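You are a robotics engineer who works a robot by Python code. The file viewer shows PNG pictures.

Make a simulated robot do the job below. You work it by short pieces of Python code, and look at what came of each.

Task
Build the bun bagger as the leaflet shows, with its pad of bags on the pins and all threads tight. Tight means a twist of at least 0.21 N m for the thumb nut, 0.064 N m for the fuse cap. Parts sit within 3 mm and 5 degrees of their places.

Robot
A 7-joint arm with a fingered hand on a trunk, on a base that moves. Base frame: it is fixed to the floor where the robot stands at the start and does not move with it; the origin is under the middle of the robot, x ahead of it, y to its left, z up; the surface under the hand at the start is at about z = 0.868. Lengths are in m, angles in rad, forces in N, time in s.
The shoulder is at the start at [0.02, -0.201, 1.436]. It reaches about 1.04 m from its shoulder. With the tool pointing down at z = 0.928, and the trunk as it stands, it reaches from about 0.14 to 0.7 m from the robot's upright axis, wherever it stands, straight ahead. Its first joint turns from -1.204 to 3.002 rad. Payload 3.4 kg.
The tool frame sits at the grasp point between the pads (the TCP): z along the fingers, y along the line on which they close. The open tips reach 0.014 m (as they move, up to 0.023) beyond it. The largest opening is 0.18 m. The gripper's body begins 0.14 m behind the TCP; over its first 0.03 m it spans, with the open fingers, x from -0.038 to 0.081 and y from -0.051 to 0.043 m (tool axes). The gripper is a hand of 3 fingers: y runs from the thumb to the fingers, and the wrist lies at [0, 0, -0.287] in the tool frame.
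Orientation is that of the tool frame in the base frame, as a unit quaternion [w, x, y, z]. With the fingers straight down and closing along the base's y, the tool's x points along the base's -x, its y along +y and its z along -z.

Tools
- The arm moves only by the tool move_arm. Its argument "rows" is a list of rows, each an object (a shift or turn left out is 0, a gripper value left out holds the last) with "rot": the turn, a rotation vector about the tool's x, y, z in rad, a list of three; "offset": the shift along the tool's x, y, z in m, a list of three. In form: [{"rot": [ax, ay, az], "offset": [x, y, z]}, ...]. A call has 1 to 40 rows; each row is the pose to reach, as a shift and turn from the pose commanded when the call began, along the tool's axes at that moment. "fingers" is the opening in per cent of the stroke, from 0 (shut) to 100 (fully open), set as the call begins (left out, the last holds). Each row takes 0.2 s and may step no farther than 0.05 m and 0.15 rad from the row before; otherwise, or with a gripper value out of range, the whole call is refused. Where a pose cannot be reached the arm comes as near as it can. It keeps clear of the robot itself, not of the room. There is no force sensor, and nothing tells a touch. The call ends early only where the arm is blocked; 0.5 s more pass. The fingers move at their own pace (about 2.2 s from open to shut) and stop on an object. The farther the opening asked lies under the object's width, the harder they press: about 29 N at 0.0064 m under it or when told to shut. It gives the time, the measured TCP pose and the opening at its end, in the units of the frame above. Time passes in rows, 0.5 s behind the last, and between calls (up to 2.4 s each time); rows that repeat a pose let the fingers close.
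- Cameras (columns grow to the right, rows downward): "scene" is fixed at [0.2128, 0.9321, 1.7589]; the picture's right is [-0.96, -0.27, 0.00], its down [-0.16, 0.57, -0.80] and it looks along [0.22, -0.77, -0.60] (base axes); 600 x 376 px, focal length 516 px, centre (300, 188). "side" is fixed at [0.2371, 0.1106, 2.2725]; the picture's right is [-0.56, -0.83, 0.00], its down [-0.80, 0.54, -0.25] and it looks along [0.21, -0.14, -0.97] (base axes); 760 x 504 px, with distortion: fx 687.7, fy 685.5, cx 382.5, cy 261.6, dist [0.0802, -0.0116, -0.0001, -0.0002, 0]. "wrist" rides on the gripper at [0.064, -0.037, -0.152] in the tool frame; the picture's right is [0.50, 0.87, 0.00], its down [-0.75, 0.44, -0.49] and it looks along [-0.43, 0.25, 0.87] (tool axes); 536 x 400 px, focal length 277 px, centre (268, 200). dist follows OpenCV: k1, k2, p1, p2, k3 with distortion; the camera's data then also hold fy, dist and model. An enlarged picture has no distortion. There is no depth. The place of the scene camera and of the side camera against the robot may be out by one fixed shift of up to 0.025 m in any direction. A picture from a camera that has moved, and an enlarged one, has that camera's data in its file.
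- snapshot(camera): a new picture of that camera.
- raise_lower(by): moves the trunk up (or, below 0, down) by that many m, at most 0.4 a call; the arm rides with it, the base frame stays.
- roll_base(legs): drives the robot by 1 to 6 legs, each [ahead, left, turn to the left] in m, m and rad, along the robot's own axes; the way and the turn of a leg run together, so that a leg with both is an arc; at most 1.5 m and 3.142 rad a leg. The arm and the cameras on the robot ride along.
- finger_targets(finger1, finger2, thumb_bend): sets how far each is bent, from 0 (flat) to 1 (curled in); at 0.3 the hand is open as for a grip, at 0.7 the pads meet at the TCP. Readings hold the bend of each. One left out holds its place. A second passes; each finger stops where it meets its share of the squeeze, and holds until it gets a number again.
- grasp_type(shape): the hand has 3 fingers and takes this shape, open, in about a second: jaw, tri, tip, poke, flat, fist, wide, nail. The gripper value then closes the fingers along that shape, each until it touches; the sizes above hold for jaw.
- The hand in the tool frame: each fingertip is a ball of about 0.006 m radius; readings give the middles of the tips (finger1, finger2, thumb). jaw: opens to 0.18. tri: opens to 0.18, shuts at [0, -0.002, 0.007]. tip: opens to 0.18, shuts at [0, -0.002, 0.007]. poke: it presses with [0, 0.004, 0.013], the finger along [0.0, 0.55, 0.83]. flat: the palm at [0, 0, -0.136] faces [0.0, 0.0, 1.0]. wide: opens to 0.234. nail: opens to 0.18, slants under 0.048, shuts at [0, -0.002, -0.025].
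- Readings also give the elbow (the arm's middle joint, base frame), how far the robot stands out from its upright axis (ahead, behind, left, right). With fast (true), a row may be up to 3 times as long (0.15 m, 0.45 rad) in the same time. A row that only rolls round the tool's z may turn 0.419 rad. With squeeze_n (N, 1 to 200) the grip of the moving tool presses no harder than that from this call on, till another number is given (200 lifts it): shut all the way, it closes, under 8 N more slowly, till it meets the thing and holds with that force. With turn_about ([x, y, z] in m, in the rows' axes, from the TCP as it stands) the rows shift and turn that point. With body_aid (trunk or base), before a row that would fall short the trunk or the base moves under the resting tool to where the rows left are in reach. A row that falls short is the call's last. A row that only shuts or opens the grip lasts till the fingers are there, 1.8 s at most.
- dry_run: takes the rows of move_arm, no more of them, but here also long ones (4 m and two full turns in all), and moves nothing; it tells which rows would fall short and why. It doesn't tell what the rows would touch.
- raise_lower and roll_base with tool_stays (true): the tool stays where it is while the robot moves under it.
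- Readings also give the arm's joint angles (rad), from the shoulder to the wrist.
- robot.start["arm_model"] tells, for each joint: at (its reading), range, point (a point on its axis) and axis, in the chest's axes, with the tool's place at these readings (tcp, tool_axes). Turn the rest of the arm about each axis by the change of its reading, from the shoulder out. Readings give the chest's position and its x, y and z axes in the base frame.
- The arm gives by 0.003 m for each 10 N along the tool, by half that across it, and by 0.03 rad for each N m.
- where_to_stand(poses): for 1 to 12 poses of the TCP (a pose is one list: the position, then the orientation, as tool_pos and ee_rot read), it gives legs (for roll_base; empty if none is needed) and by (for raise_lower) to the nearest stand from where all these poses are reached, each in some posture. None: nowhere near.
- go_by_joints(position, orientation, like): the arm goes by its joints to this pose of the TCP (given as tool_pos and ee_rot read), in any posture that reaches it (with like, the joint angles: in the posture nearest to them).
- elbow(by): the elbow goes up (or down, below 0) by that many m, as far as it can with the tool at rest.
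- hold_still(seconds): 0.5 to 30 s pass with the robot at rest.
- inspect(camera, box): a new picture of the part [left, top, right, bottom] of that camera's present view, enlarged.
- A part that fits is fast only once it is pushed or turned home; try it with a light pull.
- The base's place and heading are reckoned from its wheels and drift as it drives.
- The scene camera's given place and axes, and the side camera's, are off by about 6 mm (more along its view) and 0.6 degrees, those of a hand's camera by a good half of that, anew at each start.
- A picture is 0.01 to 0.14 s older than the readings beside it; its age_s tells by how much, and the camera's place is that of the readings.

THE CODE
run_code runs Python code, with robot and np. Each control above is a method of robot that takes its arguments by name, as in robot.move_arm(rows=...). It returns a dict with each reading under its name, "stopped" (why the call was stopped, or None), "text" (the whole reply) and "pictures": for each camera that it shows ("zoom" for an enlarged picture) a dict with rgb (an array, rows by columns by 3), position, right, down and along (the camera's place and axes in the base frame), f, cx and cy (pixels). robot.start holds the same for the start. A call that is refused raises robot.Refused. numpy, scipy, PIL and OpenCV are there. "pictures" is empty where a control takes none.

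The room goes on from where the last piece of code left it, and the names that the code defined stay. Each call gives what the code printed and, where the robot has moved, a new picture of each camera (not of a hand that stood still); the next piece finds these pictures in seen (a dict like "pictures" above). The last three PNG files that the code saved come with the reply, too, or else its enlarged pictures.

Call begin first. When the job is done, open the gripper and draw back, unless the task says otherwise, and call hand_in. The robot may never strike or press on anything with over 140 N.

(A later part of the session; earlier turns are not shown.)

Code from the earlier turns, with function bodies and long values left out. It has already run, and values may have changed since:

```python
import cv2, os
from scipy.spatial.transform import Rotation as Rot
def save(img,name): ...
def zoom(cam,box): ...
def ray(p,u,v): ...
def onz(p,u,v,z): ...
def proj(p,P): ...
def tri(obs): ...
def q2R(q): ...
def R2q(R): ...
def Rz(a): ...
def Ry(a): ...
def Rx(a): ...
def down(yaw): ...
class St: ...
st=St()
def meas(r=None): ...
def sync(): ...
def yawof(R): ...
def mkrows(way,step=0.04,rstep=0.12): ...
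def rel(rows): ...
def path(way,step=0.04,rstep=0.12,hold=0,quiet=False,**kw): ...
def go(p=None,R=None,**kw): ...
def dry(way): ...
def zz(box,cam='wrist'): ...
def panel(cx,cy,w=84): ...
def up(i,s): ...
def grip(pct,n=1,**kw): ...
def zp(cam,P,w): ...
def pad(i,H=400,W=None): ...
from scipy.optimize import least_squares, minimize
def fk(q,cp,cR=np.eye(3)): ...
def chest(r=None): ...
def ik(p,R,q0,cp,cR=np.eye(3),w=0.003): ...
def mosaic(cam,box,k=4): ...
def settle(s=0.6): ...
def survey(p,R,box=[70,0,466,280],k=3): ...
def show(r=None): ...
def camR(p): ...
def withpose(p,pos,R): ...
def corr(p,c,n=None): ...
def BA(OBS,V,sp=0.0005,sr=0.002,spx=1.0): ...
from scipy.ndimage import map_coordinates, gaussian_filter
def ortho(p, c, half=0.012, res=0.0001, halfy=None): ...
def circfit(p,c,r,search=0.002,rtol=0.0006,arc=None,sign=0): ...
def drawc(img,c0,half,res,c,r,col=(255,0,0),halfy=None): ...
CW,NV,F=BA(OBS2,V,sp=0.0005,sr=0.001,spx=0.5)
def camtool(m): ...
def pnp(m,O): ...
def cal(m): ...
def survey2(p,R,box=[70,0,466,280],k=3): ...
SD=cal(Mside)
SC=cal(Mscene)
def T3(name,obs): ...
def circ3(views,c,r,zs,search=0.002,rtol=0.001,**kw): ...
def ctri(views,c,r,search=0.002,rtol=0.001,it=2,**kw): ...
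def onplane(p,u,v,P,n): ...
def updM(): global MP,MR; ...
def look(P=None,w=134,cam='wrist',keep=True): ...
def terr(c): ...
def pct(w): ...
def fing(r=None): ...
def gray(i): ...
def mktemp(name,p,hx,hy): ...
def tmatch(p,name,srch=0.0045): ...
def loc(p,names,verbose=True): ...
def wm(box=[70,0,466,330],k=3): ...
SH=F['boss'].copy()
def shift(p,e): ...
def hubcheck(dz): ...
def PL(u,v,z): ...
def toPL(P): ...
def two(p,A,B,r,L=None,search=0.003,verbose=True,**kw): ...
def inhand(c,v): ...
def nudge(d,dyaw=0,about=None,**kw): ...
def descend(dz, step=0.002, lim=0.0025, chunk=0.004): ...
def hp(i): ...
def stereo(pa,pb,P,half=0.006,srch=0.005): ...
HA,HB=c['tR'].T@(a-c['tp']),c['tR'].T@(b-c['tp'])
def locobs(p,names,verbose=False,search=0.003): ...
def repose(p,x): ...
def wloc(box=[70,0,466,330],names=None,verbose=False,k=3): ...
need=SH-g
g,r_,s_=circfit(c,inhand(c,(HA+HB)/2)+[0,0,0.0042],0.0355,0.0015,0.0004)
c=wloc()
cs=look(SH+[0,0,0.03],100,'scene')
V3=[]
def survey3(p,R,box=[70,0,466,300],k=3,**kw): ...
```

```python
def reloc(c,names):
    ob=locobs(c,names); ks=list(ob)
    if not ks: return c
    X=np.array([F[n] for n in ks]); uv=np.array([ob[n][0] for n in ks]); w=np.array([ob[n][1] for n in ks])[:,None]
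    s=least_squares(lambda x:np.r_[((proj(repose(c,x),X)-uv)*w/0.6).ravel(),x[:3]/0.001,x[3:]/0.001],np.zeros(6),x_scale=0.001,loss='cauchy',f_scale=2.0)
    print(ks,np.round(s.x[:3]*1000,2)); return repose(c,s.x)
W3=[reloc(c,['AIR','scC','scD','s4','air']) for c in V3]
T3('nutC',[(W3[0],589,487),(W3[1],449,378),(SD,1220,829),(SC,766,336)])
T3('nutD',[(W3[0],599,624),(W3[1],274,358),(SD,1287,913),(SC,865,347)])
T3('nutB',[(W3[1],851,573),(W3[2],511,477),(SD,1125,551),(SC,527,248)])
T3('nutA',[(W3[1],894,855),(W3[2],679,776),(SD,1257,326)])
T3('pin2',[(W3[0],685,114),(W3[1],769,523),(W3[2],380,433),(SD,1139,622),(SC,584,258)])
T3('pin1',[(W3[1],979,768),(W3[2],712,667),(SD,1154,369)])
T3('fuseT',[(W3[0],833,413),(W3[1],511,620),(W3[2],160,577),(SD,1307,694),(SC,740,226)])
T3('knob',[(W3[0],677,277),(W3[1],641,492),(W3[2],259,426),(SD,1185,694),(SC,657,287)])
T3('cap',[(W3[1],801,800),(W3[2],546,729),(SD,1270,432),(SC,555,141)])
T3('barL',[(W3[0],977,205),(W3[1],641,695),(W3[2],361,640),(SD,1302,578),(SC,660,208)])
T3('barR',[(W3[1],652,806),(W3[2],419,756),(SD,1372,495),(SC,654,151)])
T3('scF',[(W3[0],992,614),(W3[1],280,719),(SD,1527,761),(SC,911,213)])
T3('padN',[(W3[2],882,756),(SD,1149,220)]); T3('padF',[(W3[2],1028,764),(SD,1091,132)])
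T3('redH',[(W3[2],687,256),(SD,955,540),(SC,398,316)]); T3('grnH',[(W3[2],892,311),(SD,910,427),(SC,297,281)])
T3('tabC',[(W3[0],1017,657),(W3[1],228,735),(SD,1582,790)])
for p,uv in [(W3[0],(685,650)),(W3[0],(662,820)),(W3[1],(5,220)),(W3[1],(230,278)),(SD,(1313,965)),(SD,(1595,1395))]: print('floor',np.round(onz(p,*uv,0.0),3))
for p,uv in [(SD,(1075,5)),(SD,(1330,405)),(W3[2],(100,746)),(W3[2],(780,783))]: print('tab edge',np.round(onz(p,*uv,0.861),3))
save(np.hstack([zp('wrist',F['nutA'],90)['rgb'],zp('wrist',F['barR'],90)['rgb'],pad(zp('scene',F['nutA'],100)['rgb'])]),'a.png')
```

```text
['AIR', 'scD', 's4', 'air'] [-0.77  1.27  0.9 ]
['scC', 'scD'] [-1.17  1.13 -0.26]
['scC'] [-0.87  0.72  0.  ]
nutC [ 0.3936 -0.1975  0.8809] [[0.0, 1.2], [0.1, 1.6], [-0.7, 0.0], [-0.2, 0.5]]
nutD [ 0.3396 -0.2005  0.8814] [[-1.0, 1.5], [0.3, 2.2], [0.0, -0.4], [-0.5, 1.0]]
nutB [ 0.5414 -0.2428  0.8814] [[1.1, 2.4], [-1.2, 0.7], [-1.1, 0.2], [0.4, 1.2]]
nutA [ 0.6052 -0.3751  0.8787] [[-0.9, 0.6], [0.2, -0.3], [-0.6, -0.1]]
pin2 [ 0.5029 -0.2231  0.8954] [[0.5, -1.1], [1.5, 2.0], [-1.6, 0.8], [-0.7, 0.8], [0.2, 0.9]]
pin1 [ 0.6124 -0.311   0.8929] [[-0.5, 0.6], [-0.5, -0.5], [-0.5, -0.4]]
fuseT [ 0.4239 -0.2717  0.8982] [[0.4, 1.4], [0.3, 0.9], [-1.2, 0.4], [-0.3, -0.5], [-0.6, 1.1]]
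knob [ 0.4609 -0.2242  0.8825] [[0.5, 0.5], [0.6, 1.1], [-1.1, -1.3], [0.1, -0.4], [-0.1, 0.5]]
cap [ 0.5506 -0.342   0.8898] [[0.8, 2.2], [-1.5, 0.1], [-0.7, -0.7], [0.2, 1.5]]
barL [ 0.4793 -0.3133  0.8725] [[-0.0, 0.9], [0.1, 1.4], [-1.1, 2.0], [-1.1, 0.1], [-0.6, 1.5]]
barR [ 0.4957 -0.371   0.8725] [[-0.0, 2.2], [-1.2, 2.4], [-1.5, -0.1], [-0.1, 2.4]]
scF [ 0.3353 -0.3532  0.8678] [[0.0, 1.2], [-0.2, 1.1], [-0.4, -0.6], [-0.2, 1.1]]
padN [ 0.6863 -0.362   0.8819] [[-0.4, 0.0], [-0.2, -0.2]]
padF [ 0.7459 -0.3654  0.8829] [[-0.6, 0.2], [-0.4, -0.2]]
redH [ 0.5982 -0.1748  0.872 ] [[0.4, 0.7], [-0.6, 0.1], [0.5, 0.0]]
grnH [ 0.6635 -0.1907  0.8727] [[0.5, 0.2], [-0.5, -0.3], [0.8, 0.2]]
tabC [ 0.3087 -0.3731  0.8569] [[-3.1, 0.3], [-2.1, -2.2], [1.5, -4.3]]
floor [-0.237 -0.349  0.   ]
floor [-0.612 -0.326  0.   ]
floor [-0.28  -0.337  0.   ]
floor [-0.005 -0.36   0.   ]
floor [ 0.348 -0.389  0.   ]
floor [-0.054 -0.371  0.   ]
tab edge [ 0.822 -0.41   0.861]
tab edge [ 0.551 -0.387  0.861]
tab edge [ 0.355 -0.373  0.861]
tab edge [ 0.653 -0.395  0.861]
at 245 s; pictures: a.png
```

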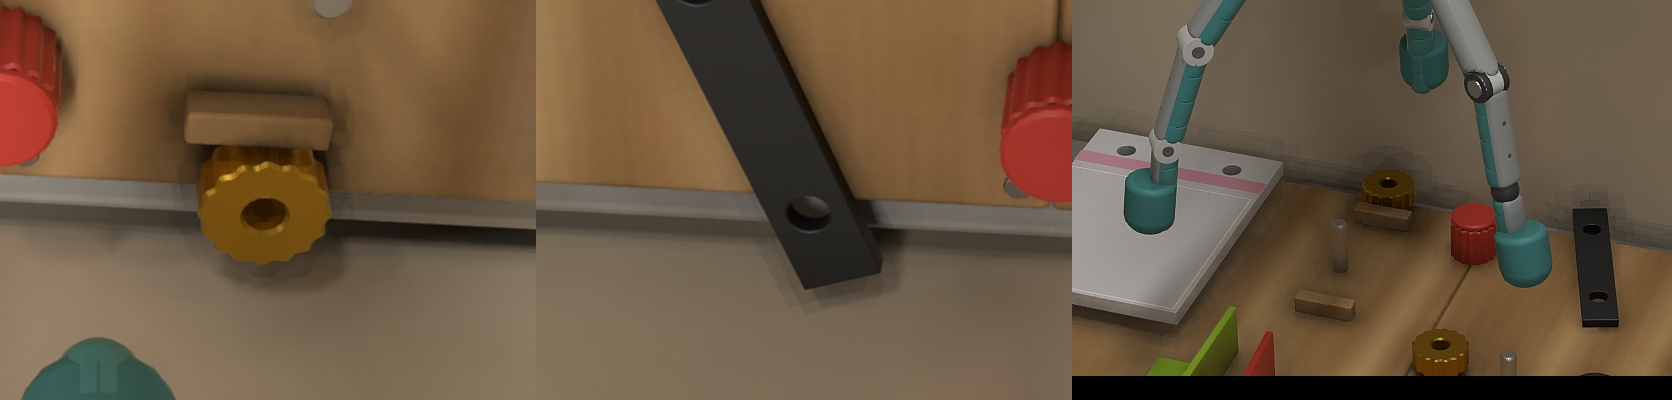

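```python
T3('ring1',[(W3[0],512,374),(W3[1],578,315),(SD,1136,800),(SC,690,360)])
T3('ring2',[(W3[0],664,384),(W3[1],544,463),(SD,1219,752),(SC,715,307)])
T3('pg1',[(W3[0],509,539),(W3[1],386,266),(SD,1197,901)])
T3('pg2',[(W3[0],659,547),(W3[1],367,435),(SD,1288,847)])
T3('pg3',[(W3[0],809,555),(W3[1],351,576),(SD,1379,795)])
OBST=dict(ring1=0.0092,ring2=0.0092,pg1=0.003,pg2=0.003,pg3=0.003,nutB=0.0135,nutC=0.0135,nutD=0.0135,nutA=0.0135,pin1=0.004,pin2=0.004,knob=0.013,cap=0.0115,fuseT=0.009)
def clear(name,ropen,zb,yaws=range(0,120,10)):
    c=F[name]; out=[]
    for yw in yaws:
        best=(1,'')
        for az in (30,150,270):
            u=np.array([np.cos(np.radians(yw+az)),np.sin(np.radians(yw+az))])
            for k,r in OBST.items():
                if k==name: continue
                for h in np.arange(0,0.04,0.004):
                    if zb+h-0.006>F[k][2]: break
                    d=np.linalg.norm(c[:2]+u*(ropen+h*0.7)-F[k][:2])-r-0.0065
                    best=min(best,(d,k))
        out.append('%d:%.0f%s'%(yw,best[0]*1000,best[1]))
    print(name,' '.join(out))
clear('nutC',0.025,0.877); clear('nutB',0.025,0.877); clear('nutD',0.025,0.877)
N=F['nutC']
go([0.45,-0.19,0.98],down(180),quiet=True,fingers=pct(0.038))
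go([N[0],N[1],0.96],down(110),quiet=True)
go([N[0],N[1],0.91],step=0.012); settle()
c=look(N,110); terr(c); cs=look(N,100,'scene')
n_,r_,s_=circfit(c,N,0.0043,0.003,0.0006); print(n_,r_,s_); print(circfit(c,n_,0.0128,0.001,0.001))
save(np.hstack([c['rgb'],pad(cs['rgb']),ortho(c,N,0.02,0.0001)]),'a.png')
```

```text
ring1 [ 0.4306 -0.1725  0.8757] [[-1.1, 0.8], [-0.3, 1.0], [0.1, -0.8], [-0.1, 0.6]]
ring2 [ 0.4271 -0.2219  0.8765] [[-0.2, 1.6], [-0.0, 1.4], [-0.5, -0.3], [-0.4, 0.6]]
pg1 [ 0.3705 -0.1684  0.872 ] [[-0.0, 0.0], [0.2, -0.6], [0.3, -0.1]]
pg2 [ 0.3672 -0.2229  0.8725] [[0.4, 0.5], [0.6, -0.3], [-0.0, 0.1]]
pg3 [ 0.3632 -0.2782  0.8715] [[0.4, 0.6], [0.3, -0.8], [0.1, -0.3]]
nutC 0:1ring1 10:2ring1 20:4ring1 30:4nutD 40:0ring2 50:-2ring2 60:-2ring2 70:1ring2 80:3pg2 90:3pg1 100:3pg1 110:3ring1
nutB 0:-8pin2 10:-5pin2 20:2pin2 30:9pin2 40:16pin2 50:21pin2 60:26pin2 70:24pin2 80:19pin2 90:13pin2 100:6pin2 110:-1pin2
nutD 0:10nutC 10:10pg1 20:10pg2 30:6pg2 40:2pg2 50:1pg2 60:2pg2 70:5pg2 80:5nutC 90:4nutC 100:4nutC 110:6nutC
t 251.9 p [ 0.3929 -0.1978  0.9096] yaw 110.0 z [-0.004 -0.002 -1.   ] w 0.0382 err [-0.7 -0.3 -0.4] rerr [-0.12  0.23 -0.05] q [ 1.04  2.14 -2.05  1.82 -1.46  0.61 -0.33] elb [ 0.18 -0.23  1.49] 
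camera-derived tool [ 0.394  -0.1984  0.9101] minus cmd [ 0.45 -0.89  0.11] [-0.08  0.21 -0.11]
[ 0.39268142 -0.19893507  0.88093685] 0.004327052895662158 1.466084361076355
(array([ 0.3924681 , -0.19879581,  0.88093685]), np.float64(0.013003087422261497), np.float64(1.3911609649658203))
at 252 s; pictures: scene, wrist, side, a.png
```

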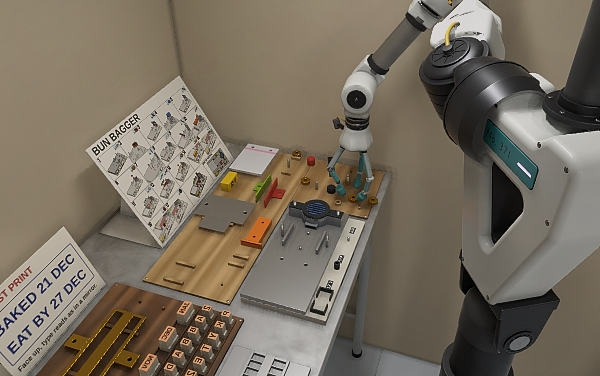

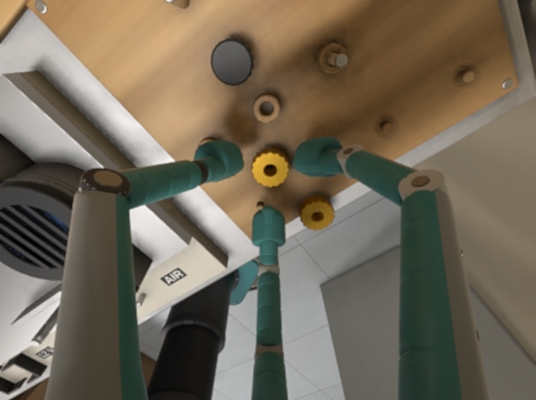

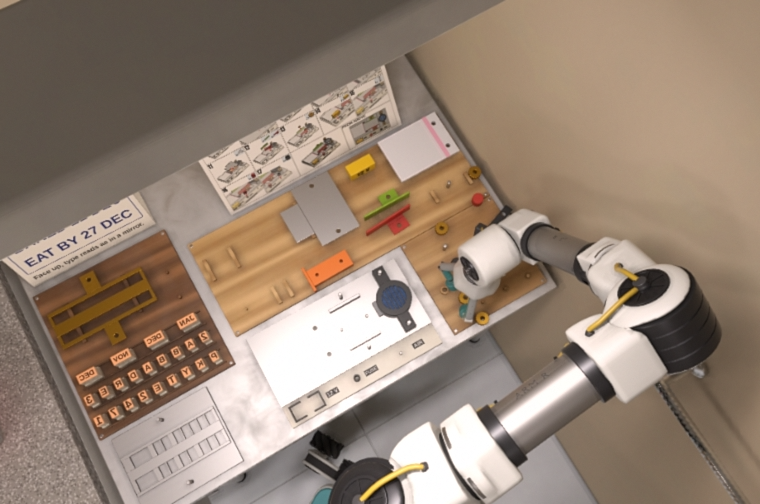

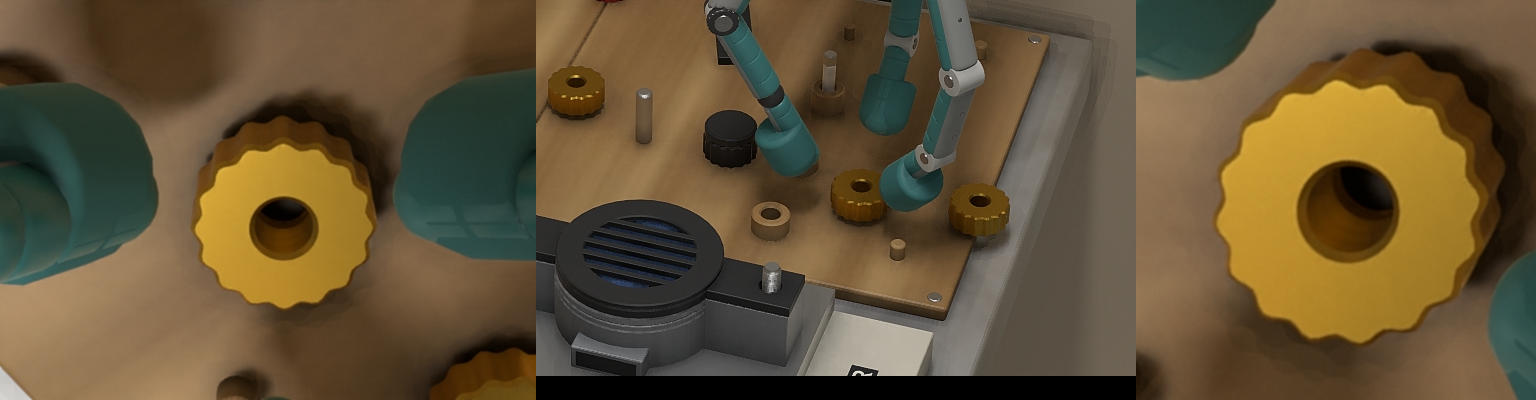

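```python
def nutfit(c,guess,search=0.003):
    n1,r1,s1=circfit(c,np.array(guess,float),0.0051,search,0.0004,sign=1)
    n2,r2,s2=circfit(c,n1,0.0129,0.0006,0.0006)
    print('  nut',np.round(n1,4),'r %.2f s %.2f'%(r1*1e3,s1),np.round(n2,4),'r %.2f s %.2f'%(r2*1e3,s2)); return n1
n_=nutfit(c,N); t=st.p+(n_-c['tp'])*0.7; t[2]=0.8842
go([t[0],t[1],0.895],step=0.008,quiet=True); go(t,step=0.005); settle()
c=look(N,110); terr(c); n_=nutfit(c,N); print(n_-c['tp'])
grip(0,1,squeeze_n=12); settle(0.8); fing()
c=look(N,110); terr(c); n_=nutfit(c,N); print(n_-c['tp']); a=c['rgb']
nudge([0,0,0.03],step=0.006); settle(); fing()
c=look(st.p,110); cs=look(st.p,100,'scene'); n_=nutfit(c,n_+[0,0,0.03]); print(n_-c['tp'])
n3,_=ctri([c,cs],n_,0.0051,0.002,0.0004,sign=1); print(n3-c['tp'])
save(np.hstack([a,c['rgb'],pad(cs['rgb'])]),'a.png')
```

```text
nut [ 0.3924 -0.1987  0.8809] r 5.12 s 3.03 [ 0.3925 -0.1988  0.8809] r 13.01 s 1.39
t 254.4 p [ 0.3922 -0.1976  0.8828] yaw 110.0 z [-0.004 -0.002 -1.   ] w 0.0382 err [-0.2  0.1 -1.4] rerr [-0.12  0.23  0.04] q [ 1.05  2.09 -2.12  1.78 -1.45  0.55 -0.32] elb [ 0.2  -0.23  1.48] 
camera-derived tool [ 0.3929 -0.1983  0.8836] minus cmd [ 0.49 -0.55 -0.55] [-0.08  0.15 -0.03]
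  nut [ 0.3934 -0.1983  0.8809] r 5.10 s 2.71 [ 0.3935 -0.1984  0.8809] r 12.91 s 1.25
[ 0.00044525 -0.00003868 -0.00270866]
w 0.0266 bend [0.65, 0.65, 0.64] tips [[0.0151, 0.0087, 0.0071], [-0.0147, 0.0094, 0.007], [-0.0003, -0.017, 0.0058]]
camera-derived tool [ 0.393  -0.1983  0.8835] minus cmd [ 0.59 -0.54 -0.75] [-0.07  0.15 -0.03]
  nut [ 0.3928 -0.1982  0.8809] r 5.11 s 2.64 [ 0.3928 -0.1982  0.8809] r 12.95 s 1.37
[-0.00023434  0.00004414 -0.00251404]
t 258.7 p [ 0.3928 -0.1978  0.9148] yaw 110.0 z [-0.004 -0.002 -1.   ] w 0.0266 err [ 0.4 -0.1  0.6] rerr [-0.12  0.23 -0.05] q [ 1.03  2.16 -2.03  1.84 -1.45  0.62 -0.34] elb [ 0.18 -0.23  1.49] 
w 0.0266 bend [0.65, 0.65, 0.64] tips [[0.0151, 0.0087, 0.0071], [-0.0147, 0.0094, 0.007], [-0.0003, -0.017, 0.0058]]
  nut [ 0.3917 -0.1968  0.9109] r 5.15 s 2.66 [ 0.3918 -0.1969  0.9109] r 12.98 s 1.31
[-0.00068625  0.00043039 -0.00368815]
[ 0.3926 -0.1971  0.9123] r [5.11, 4.41] [[-2.7, -1.8], [0.9, -0.2]]
[ 0.00025728  0.00011194 -0.00234755]
at 259 s; pictures: scene, wrist, side, a.png
```

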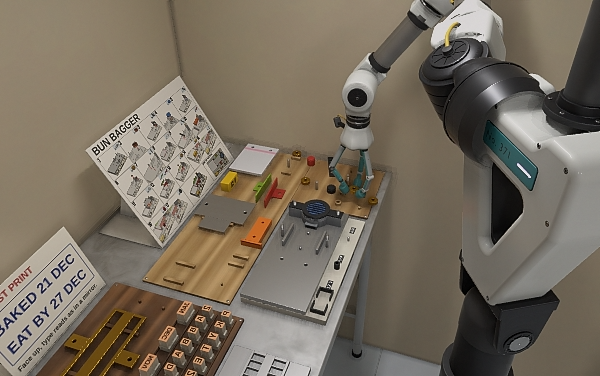

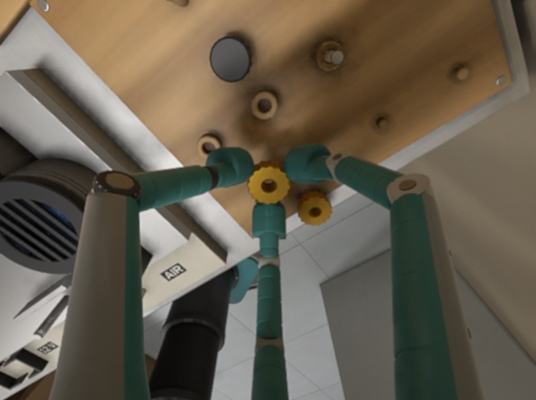

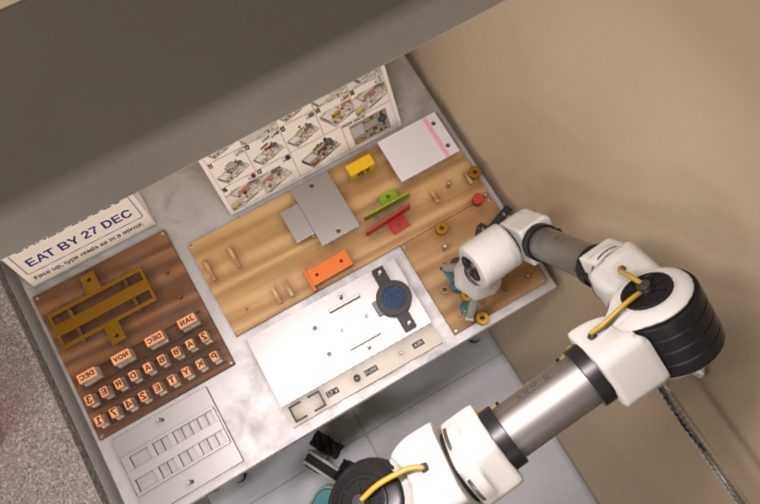

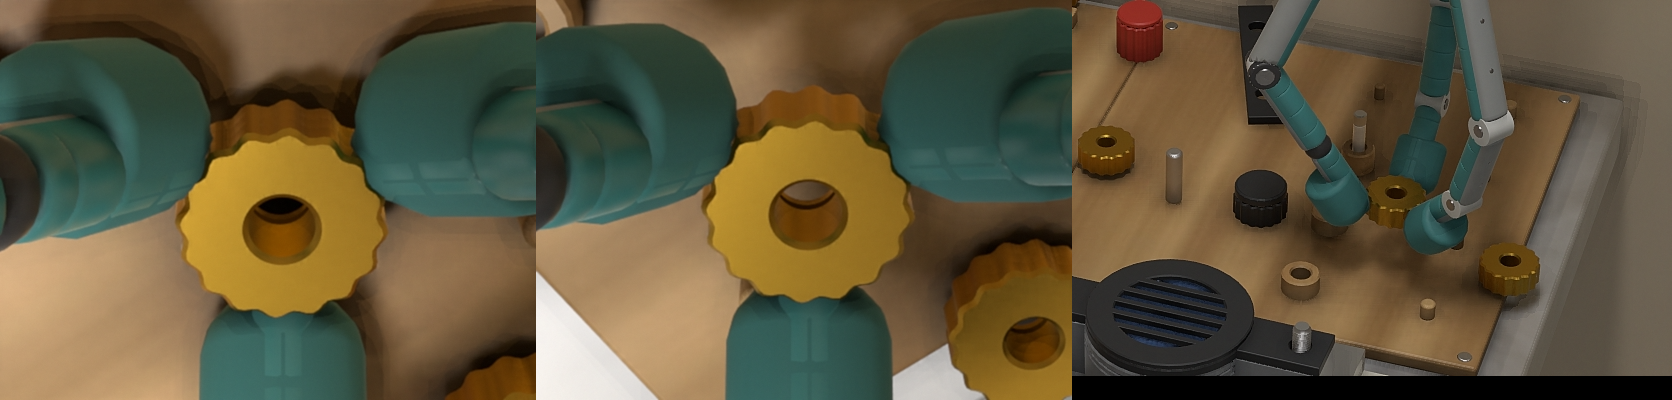

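```python
NO=np.array([0,0,0.0028])
F['s4']=PL(-0.058,0.0001,0.9332); F['s3']=np.array([0.5245,-0.0760,0.9332])
SS=F['s4']
go([st.p[0],st.p[1],0.975],step=0.02,quiet=True)
go([SS[0],SS[1],0.975],down(190),step=0.03,quiet=True)
go([SS[0]-0.0007,SS[1]+0.0003,0.975],down(275),rstep=0.2)
go([st.p[0],st.p[1],0.952],step=0.008); settle(1)
c=wloc(verbose=True); cs=look(SS+[0,0,0.01],100,'scene'); n_=nutfit(c,inhand(c,NO)); print((SS-n_)*1000)
save(np.hstack([pad(c['rgb'],900),pad(cs['rgb'],900)]),'a.png')
```

```text
t 265.7 p [ 0.4102 -0.067   0.9743] yaw 274.9 z [ 0.003  0.003 -1.   ] w 0.0259 err [ 1.8 -0.6 -0.7] rerr [ 0.17 -0.15 -0.06] q [ 0.87  2.13 -1.69  2.18 -1.69  0.77 -2.68] elb [ 0.21 -0.22  1.52] 
t 266.9 p [ 0.4083 -0.0675  0.9525] yaw 274.8 z [-0.     0.003 -1.   ] w 0.0259 err [-0.1 -1.1  0.5] rerr [ 0.16  0.01 -0.22] q [ 0.86  2.08 -1.73  2.15 -1.74  0.73 -2.64] elb [ 0.23 -0.22  1.51] 
   AIR [ 0.24 -0.89] s 0.99 
   s4 [ 2.82 -3.49] s 1.10 bad
   s2 [ 0.36 -0.91] s 2.80 
   peg1 [ 0.38 -0.7 ] s 1.89 
   peg2 [ 0.65 -0.8 ] s 1.86 
   air [ 0.52 -1.12] s 2.45 bad
   scC [ 0.63 -0.85] s 1.27 
   scD [-3.6   4.61] s 1.19 bad
   d2 [ 0.31 -0.9 ] s 2.56 
   s3 [ 1.   -1.03] s 1.37 
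loc [-0.31  0.86 -0.36] [-0.   -0.01 -0.01] ['AIR', 's2', 'peg1', 'peg2', 'scC', 'd2', 's3'] | true tool - cmd [ 1.98 -0.28  0.1 ] [ 0.17 -0.1  -0.25]
  nut [ 0.4097 -0.0668  0.9493] r 5.14 s 1.50 [ 0.4097 -0.0667  0.9493] r 13.02 s 1.33
[ -0.65526095   0.13608871 -16.09576648]
at 268 s; pictures: scene, wrist, side, a.png
```

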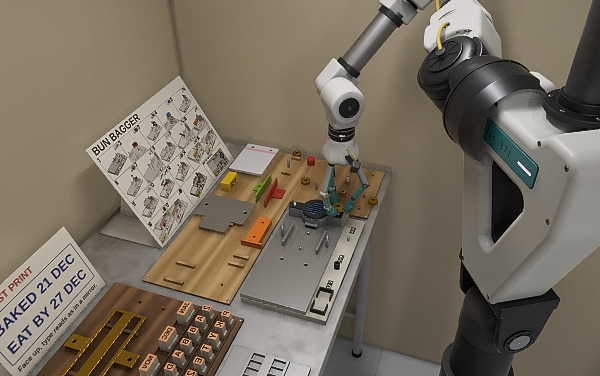

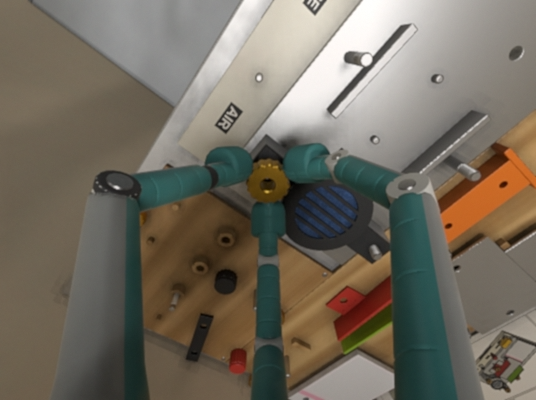

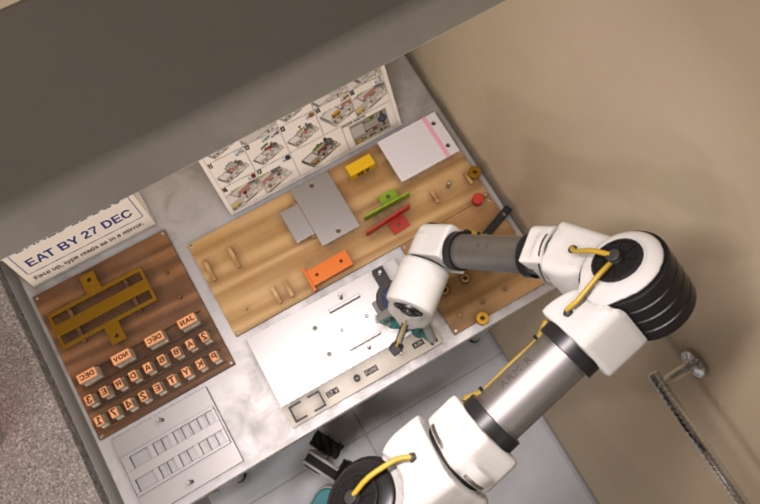

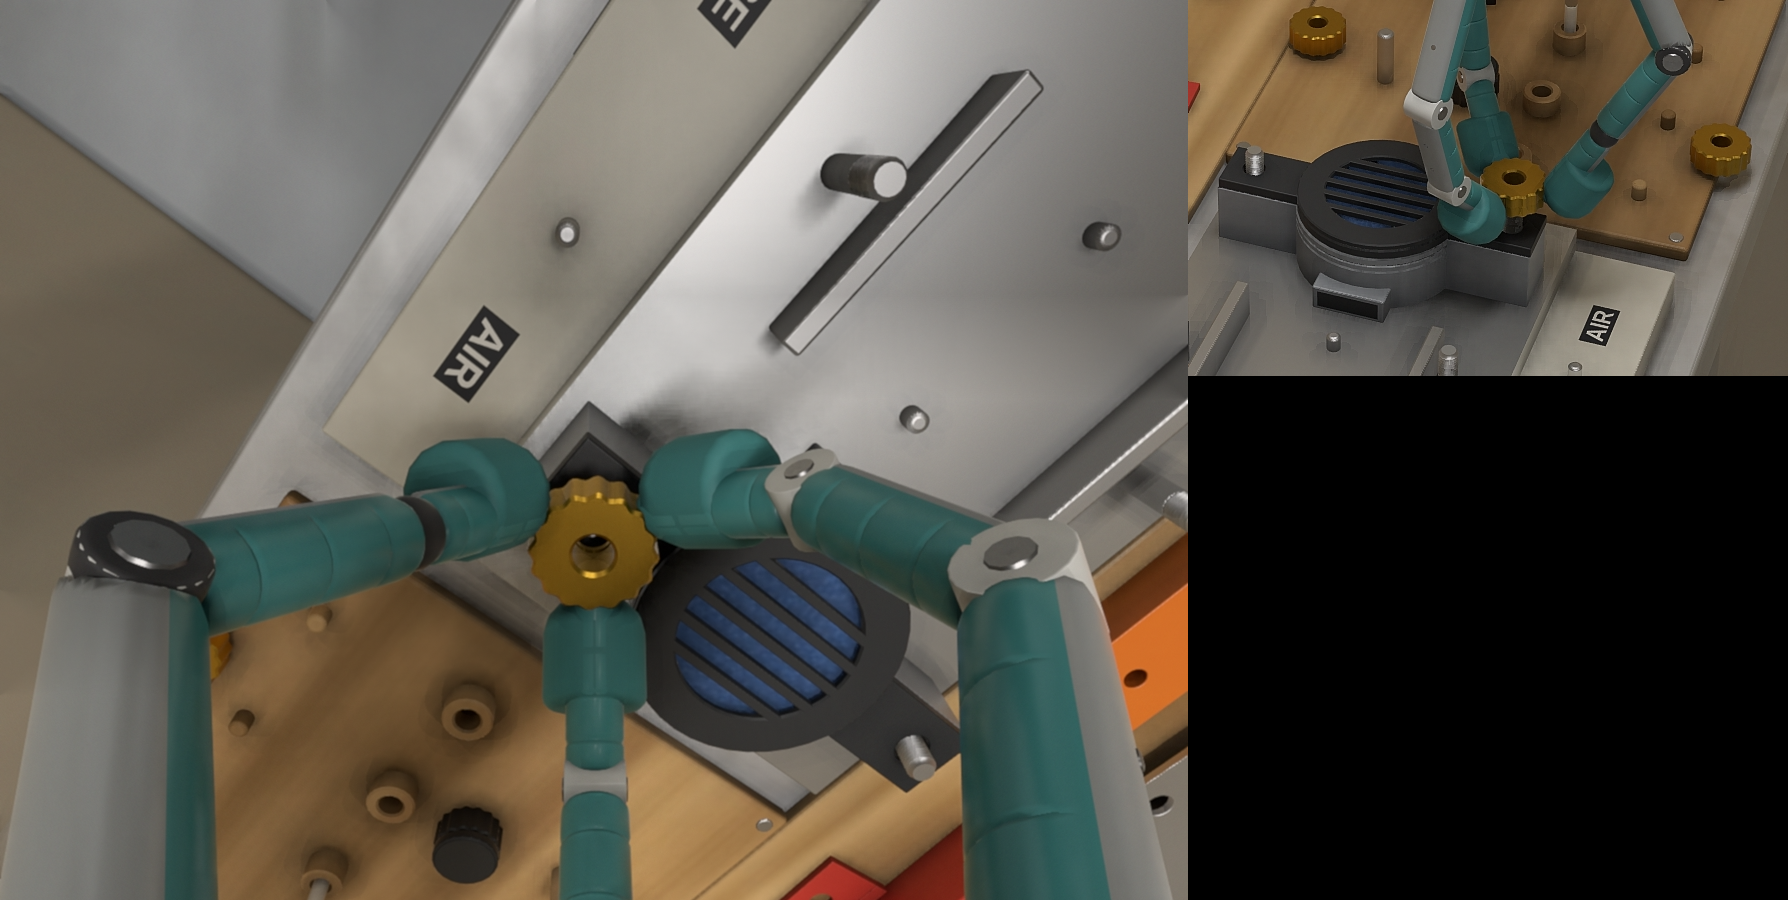

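```python
nudge([-0.0005,0.0001,0],quiet=True)
descend(0.016,chunk=0.002,step=0.001,lim=0.0021)
c=wloc([70,0,466,300]); cs=look(SS+[0,0,0.01],100,'scene'); n_=nutfit(c,inhand(c,NO)); print((SS-n_)*1000); fing()
save(np.hstack([look(st.p,110)['rgb'],pad(cs['rgb'])]),'a.png')
```

```text
z cmd 0.9500 held up -0.3 mm, xy err [ 1.7 -1. ] rot [ 0.24 -0.09 -0.14] w 0.0259
  z cmd 0.9480 held up 1.0 mm, xy err [ 1.7 -0. ] rot [ 0.24 -0.12 -0.35] w 0.0259
  z cmd 0.9460 held up -1.1 mm, xy err [ 1.9 -1.2] rot [ 0.15 -0.05 -0.22] w 0.0258
  z cmd 0.9440 held up 0.5 mm, xy err [ 1.8 -1.2] rot [ 0.15 -0.09 -0.22] w 0.0258
  z cmd 0.9420 held up 1.4 mm, xy err [ 2.4 -0. ] rot [ 0.13 -0.23 -0.23] w 0.0259
  z cmd 0.9400 held up 2.9 mm, xy err [2.3 0. ] rot [ 0.12 -0.26 -0.24] w 0.026
loc [-0.85 -0.12  0.86] [-0.01  0.01 -0.  ] ['AIR', 's2', 'peg1', 'peg2', 'scC', 'd2', 's3'] | true tool - cmd [ 1.45 -0.11  3.79] [ 0.11 -0.25 -0.24]
  nut [ 0.4096 -0.0673  0.941 ] r 5.20 s 1.36 [ 0.4096 -0.0672  0.941 ] r 13.17 s 1.38
[-0.55544979  0.59333999 -7.79140056]
w 0.026 bend [0.66, 0.65, 0.64] tips [[0.0154, 0.008, 0.0064], [-0.0159, 0.008, 0.0052], [-0.0003, -0.0172, 0.006]]
at 273 s; pictures: scene, wrist, side, a.png
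```

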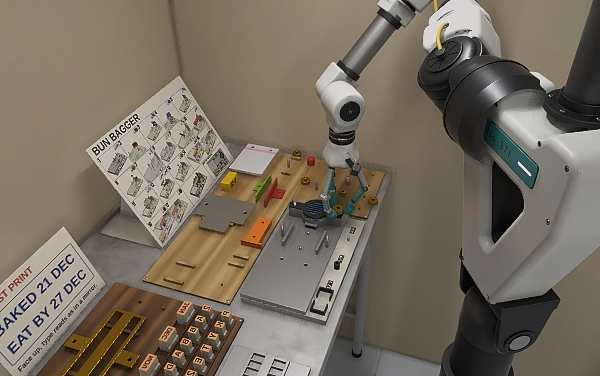

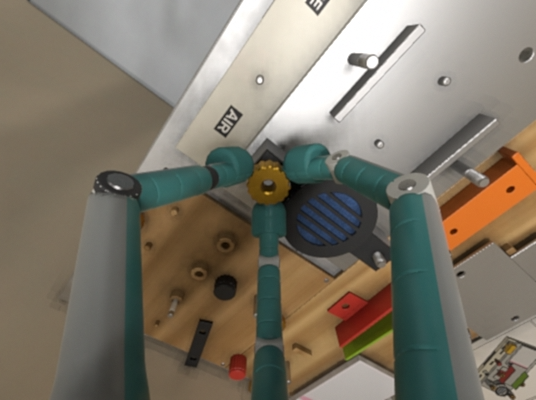

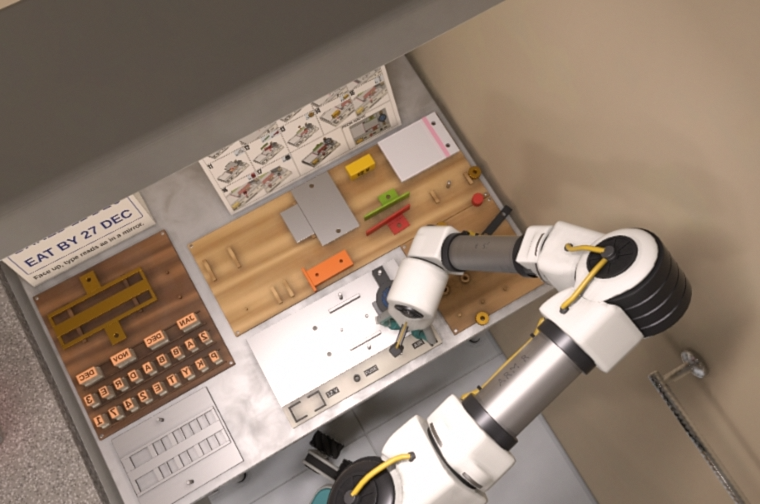

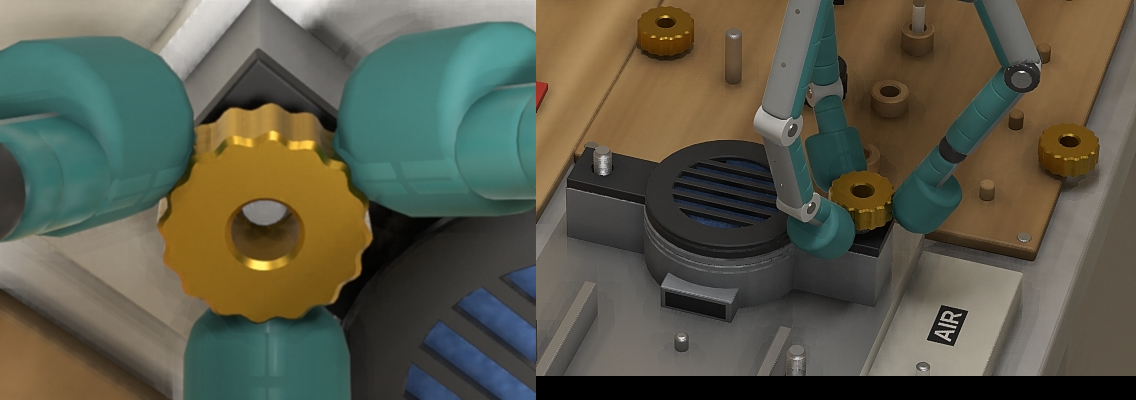

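```python
def nutstate(tag='',rr=0.0127,nt=16,rc=0.0051,zoff=0.002,w=90,verbose=True):
    c=look(st.p,w,keep=False); g=c['tp']+c['tR']@np.array([0,0,zoff])
    n1,r1,s1=circfit(c,g,rr+0.0002,0.002,0.0006)
    o=np.array(c['position']); d=n1-o; d/=np.linalg.norm(d)
    ot=c['tR'].T@(o-c['tp']); dt=c['tR'].T@d
    k=-(ot[:2]@dt[:2])/(dt[:2]@dt[:2]); nt_=ot+k*dt
    th=np.radians(np.arange(0,360,1.)); U=np.stack([np.cos(th),np.sin(th),0*th],1)@c['tR'].T
    im=c['rgb'].astype(np.float32); im=im[...,0]-im[...,2]+0.3*im[...,0]
    v=np.mean([map_coordinates(im,(proj(c,n1+U*(r1+dr))-0.5).T[::-1],order=1,mode='nearest') for dr in (-0.0002,0.0001,0.0004)],0)
    v=v-gaussian_filter(v,12,mode='wrap'); z=(v*np.exp(1j*nt*th)).mean(); ph=np.degrees(np.angle(z))/nt
    rv=np.degrees(Rot.from_matrix(c['tR']@st.R.T).as_rotvec())
    if verbose: print(tag,'yaw %.0f q7 %.2f'%(yawof(st.R)%360,st.r['joint angles'][6]),'cmdz %.4f up %.1f'%(st.p[2],(c['tp'][2]-st.p[2])*1000),'nut z in hand %.1f r %.2f -> top %.4f'%(nt_[2]*1000,r1*1000,c['tp'][2]-nt_[2]),'phase %.1f (%.1f)'%(ph,abs(z)),'twist',np.round(rv,2),'xy',np.round((c['tp']-st.p)[:2]*1000,1),'w',st.r['width'])
    return dict(c=c,top=c['tp'][2]-nt_[2],zin=nt_[2],ph=ph,tw=rv[2],up=c['tp'][2]-st.p[2])
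def turn(deg,dz=0,rstep=0.15,**kw):
    n=int(np.ceil(abs(deg)/60)); way=[(st.p+np.array([0,0,dz*i/n]),Rz(-deg*i/n)@st.R) for i in range(1,n+1)]
    return path(way,rstep=rstep,quiet=True,**kw)
nudge([0,0,0.0015],quiet=True); ims=[]
s=nutstate(); ims.append(s['c']['rgb'])
for i in range(3):
    turn(40); s=nutstate(); ims.append(s['c']['rgb'])
save(np.hstack(ims),'a.png'); save(look(SS+[0,0,0.01],100,'scene')['rgb'],'b.png')
```

```text
yaw 275 q7 -2.62 cmdz 0.9415 up 1.5 nut z in hand 0.7 r 13.07 -> top 0.9423 phase -4.2 (16.4) twist [ 0.1  -0.24 -0.25] xy [2.4 0.1] w 0.026
 yaw 235 q7 -1.93 cmdz 0.9415 up 2.8 nut z in hand 1.9 r 13.09 -> top 0.9424 phase -5.1 (15.8) twist [ 0.   -0.24 -0.07] xy [ 0.6 -2.1] w 0.026
 yaw 195 q7 -1.24 cmdz 0.9415 up 3.3 nut z in hand 2.4 r 13.01 -> top 0.9424 phase -5.3 (11.8) twist [-0.17 -0.27  0.01] xy [ 1.2 -1.7] w 0.026
 yaw 155 q7 -0.55 cmdz 0.9415 up 2.8 nut z in hand 2.8 r 13.04 -> top 0.9414 phase -4.6 (10.9) twist [-0.11 -0.17  0.03] xy [ 0.7 -0.3] w 0.026
at 278 s; pictures: scene, wrist, side, b.png
```

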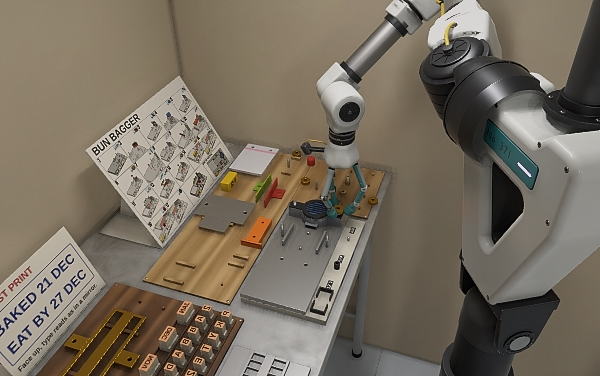

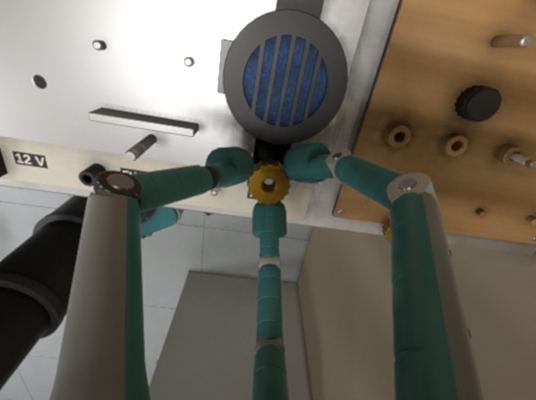

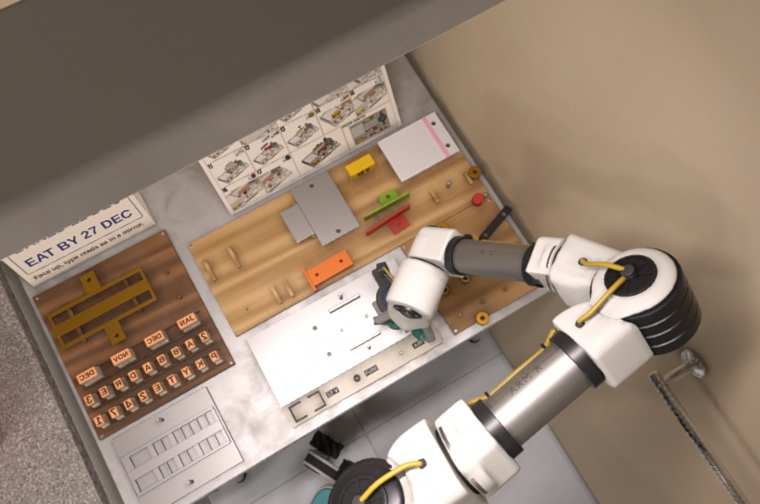

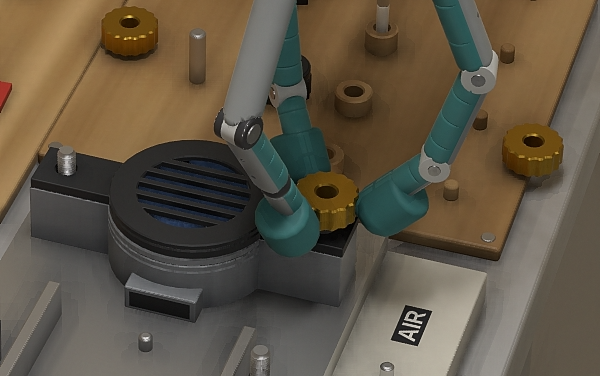

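```python
def scz(P,z0,r=0.0046):
    cs=look([P[0],P[1],z0],100,'scene'); n1,r1,s1=circfit(cs,np.array([P[0],P[1],z0]),r,0.003,0.0005,sign=1)
    o=np.array(cs['position']); d=n1-o; k=((P[:2]-o[:2])@d[:2])/(d[:2]@d[:2]); X=o+k*d
    print('   scene top z %.4f lat %.1f r %.2f s %.2f'%(X[2],np.linalg.norm(X[:2]-P[:2])*1000,r1*1000,s1)); return X[2],cs
scz(SS,0.941); ims=[]
for i in range(4):
    turn(47); s=nutstate(); z,cs=scz(SS,0.941); ims.append(cs['rgb'][100:300,200:400])
save(cv2.resize(np.hstack(ims),None,fx=2,fy=2,interpolation=cv2.INTER_CUBIC),'b.png')
```

```text
scene top z 0.9417 lat 0.0 r 4.30 s 2.51
 yaw 108 q7 0.25 cmdz 0.9415 up 2.2 nut z in hand 2.2 r 12.92 -> top 0.9416 phase -3.1 (15.8) twist [-0.23 -0.03 -0.08] xy [ 0.2 -1.3] w 0.026
   scene top z 0.9416 lat 0.1 r 4.30 s 2.52
 yaw 61 q7 1.05 cmdz 0.9415 up 1.6 nut z in hand 3.0 r 13.11 -> top 0.9401 phase -3.9 (14.1) twist [-0.12 -0.12  0.06] xy [-0.1  0.2] w 0.026
   scene top z 0.9423 lat 0.7 r 4.64 s 1.46
 yaw 14 q7 1.85 cmdz 0.9415 up 1.3 nut z in hand 2.1 r 13.09 -> top 0.9407 phase -3.1 (15.2) twist [0.02 0.01 0.19] xy [0.1 0.6] w 0.026
   scene top z 0.9412 lat 0.1 r 4.30 s 2.36
 yaw 327 q7 2.64 cmdz 0.9415 up 1.9 nut z in hand 1.9 r 13.06 -> top 0.9415 phase -2.3 (17.9) twist [ 0.1  -0.07  0.17] xy [1.1 0.9] w 0.026
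   scene top z 0.9411 lat 0.1 r 4.32 s 2.44
at 285 s; pictures: scene, wrist, side, b.png
```

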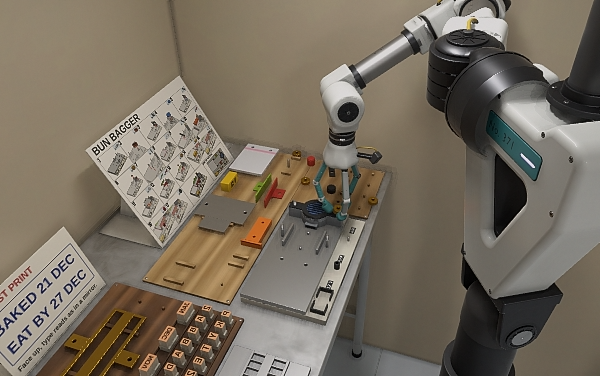

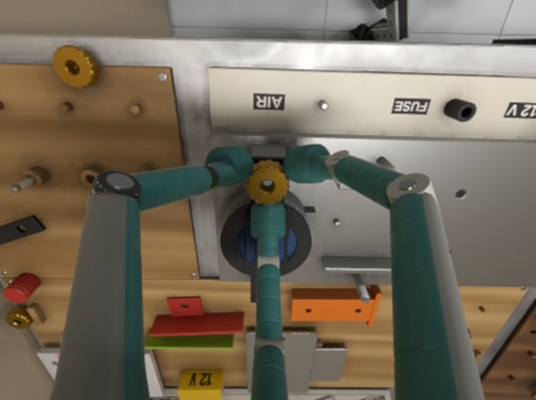

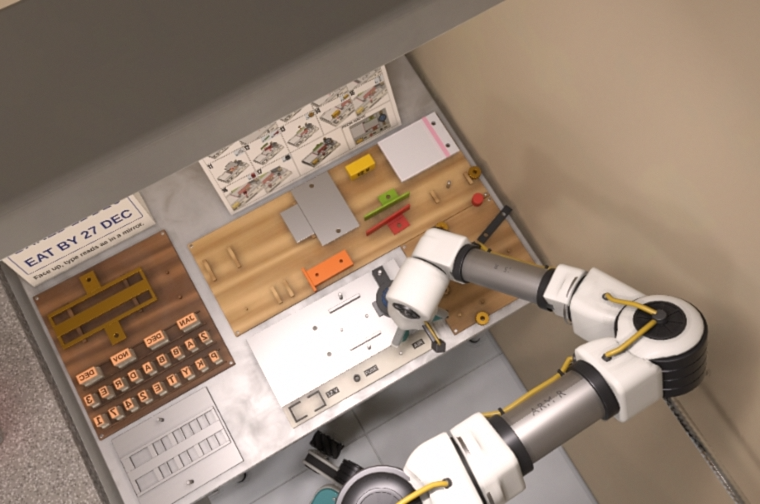

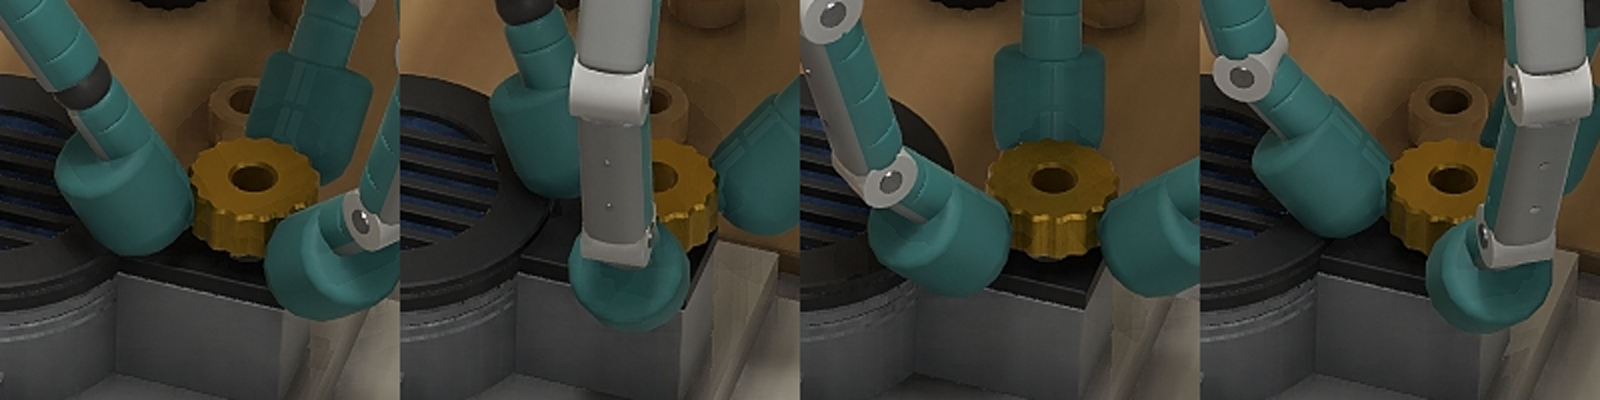

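```python
def rewind(top,yaw_to,lift=0.009,wopen=0.034,zg=0.0035,sq=12):
    grip(pct(wopen),1)
    go([st.p[0],st.p[1],top+zg+lift*0.6],quiet=True)
    d=(yaw_to-yawof(st.R))%360
    n=int(np.ceil(d/20)); R0=st.R; p0=st.p.copy()
    path([(p0,Rz(d*i/n)@R0) for i in range(1,n+1)],rstep=0.36,quiet=True)
    go([st.p[0],st.p[1],top+zg],step=0.004,quiet=True)
    grip(0,1,squeeze_n=sq); settle(0.5)
def dph(a,b,per=22.5): return (a-b+per/2)%per-per/2
def stroke(top,total=300,chunk=100,pitch=0.00125,**kw):
    s0=nutstate(' start',**kw); done=0
    while done<total-1e-6:
        d=min(chunk,total-done); r=turn(d,-pitch*d/360,rstep=0.2); done+=d; top-=pitch*d/360
        s=nutstate('      ',**kw)
        if r['stopped'] or abs(dph(s['ph'],s0['ph']))>3.5 or s['tw']>0.42: return top,True
        s0=s
    return top,False
show(); top=0.9411
for k in range(3):
    rewind(top,277); top,hit=stroke(top); z,cs=scz(SS,top); print('stroke',k,'top model %.4f'%top,hit,st.r['elbow'])
    if hit: break
save(cs['rgb'],'b.png')
```

```text
t 284.6 p [ 0.4072 -0.0656  0.9428] yaw 327.2 z [ 0.004  0.001 -1.   ] w 0.026 err [-0.7  0.7  1.3] rerr [ 0.04 -0.25  0.23] q [ 1.49  2.17 -2.11  2.13 -1.88  1.03  2.64] elb [ 0.15 -0.23  1.42] 
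 start yaw 277 q7 -2.64 cmdz 0.9446 up 0.3 nut z in hand 2.0 r 12.95 -> top 0.9429 phase -8.4 (15.1) twist [ 0.16 -0.03 -0.01] xy [ 0.4 -1.4] w 0.0241
       yaw 177 q7 -0.92 cmdz 0.9443 up 0.3 nut z in hand 2.3 r 12.89 -> top 0.9423 phase -10.6 (9.0) twist [ 0.1  -0.2  -0.22] xy [ 1.  -1.8] w 0.0242
       yaw 77 q7 0.79 cmdz 0.9439 up -0.9 nut z in hand 3.4 r 12.97 -> top 0.9397 phase -10.6 (16.9) twist [-0.08  0.23 -0.17] xy [ 1.4 -0.7] w 0.0242
       yaw 337 q7 2.48 cmdz 0.9436 up -0.6 nut z in hand 2.8 r 12.96 -> top 0.9402 phase -10.7 (15.2) twist [-0.03 -0.11 -0.08] xy [ 3.  -0.7] w 0.0241
   scene top z 0.9401 lat 0.1 r 4.31 s 2.49
stroke 0 top model 0.9401 False [0.1587, -0.2328, 1.4221]
 start yaw 277 q7 -2.62 cmdz 0.9436 up -0.2 nut z in hand 3.5 r 13.01 -> top 0.9399 phase -4.0 (15.4) twist [ 0.13 -0.02 -0.23] xy [ 1.5 -2. ] w 0.0248
       yaw 177 q7 -0.91 cmdz 0.9432 up -1.9 nut z in hand 3.8 r 12.93 -> top 0.9376 phase -4.3 (9.6) twist [ 0.   -0.12 -0.08] xy [ 1.1 -2.2] w 0.0247
       yaw 77 q7 0.79 cmdz 0.9429 up -0.7 nut z in hand 3.8 r 12.95 -> top 0.9384 phase -4.6 (15.6) twist [0.1  0.02 0.11] xy [-0.8 -0.9] w 0.0257
       yaw 337 q7 2.48 cmdz 0.9425 up -0.1 nut z in hand 3.2 r 12.89 -> top 0.9392 phase -4.6 (16.8) twist [-0.06 -0.21 -0.03] xy [ 1.7 -1.5] w 0.0242
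   scene top z 0.9391 lat 0.1 r 4.31 s 2.46
stroke 1 top model 0.9390 False [0.1585, -0.2355, 1.4289]
 start yaw 277 q7 -2.60 cmdz 0.9425 up 0.3 nut z in hand 2.7 r 12.87 -> top 0.9402 phase 2.0 (14.1) twist [ 0.04 -0.17  0.04] xy [ 0.8 -1.5] w 0.0249
       yaw 177 q7 -0.90 cmdz 0.9422 up 0.4 nut z in hand 3.7 r 13.12 -> top 0.9388 phase 0.7 (8.5) twist [ 0.08  0.02 -0.11] xy [-0.4 -0.5] w 0.0253
       yaw 77 q7 0.80 cmdz 0.9418 up 0.3 nut z in hand 4.6 r 12.85 -> top 0.9375 phase 0.5 (19.6) twist [ 0.04  0.02 -0.3 ] xy [1.6 0.3] w 0.0256
       yaw 337 q7 2.47 cmdz 0.9415 up -0.9 nut z in hand 3.1 r 12.91 -> top 0.9375 phase 0.8 (17.0) twist [ 0.11 -0.13 -0.11] xy [ 1.1 -0.7] w 0.025
   scene top z 0.9380 lat 0.0 r 4.30 s 2.36
stroke 2 top model 0.9380 False [0.161, -0.2346, 1.4251]
at 334 s; pictures: scene, wrist, side, b.png
```

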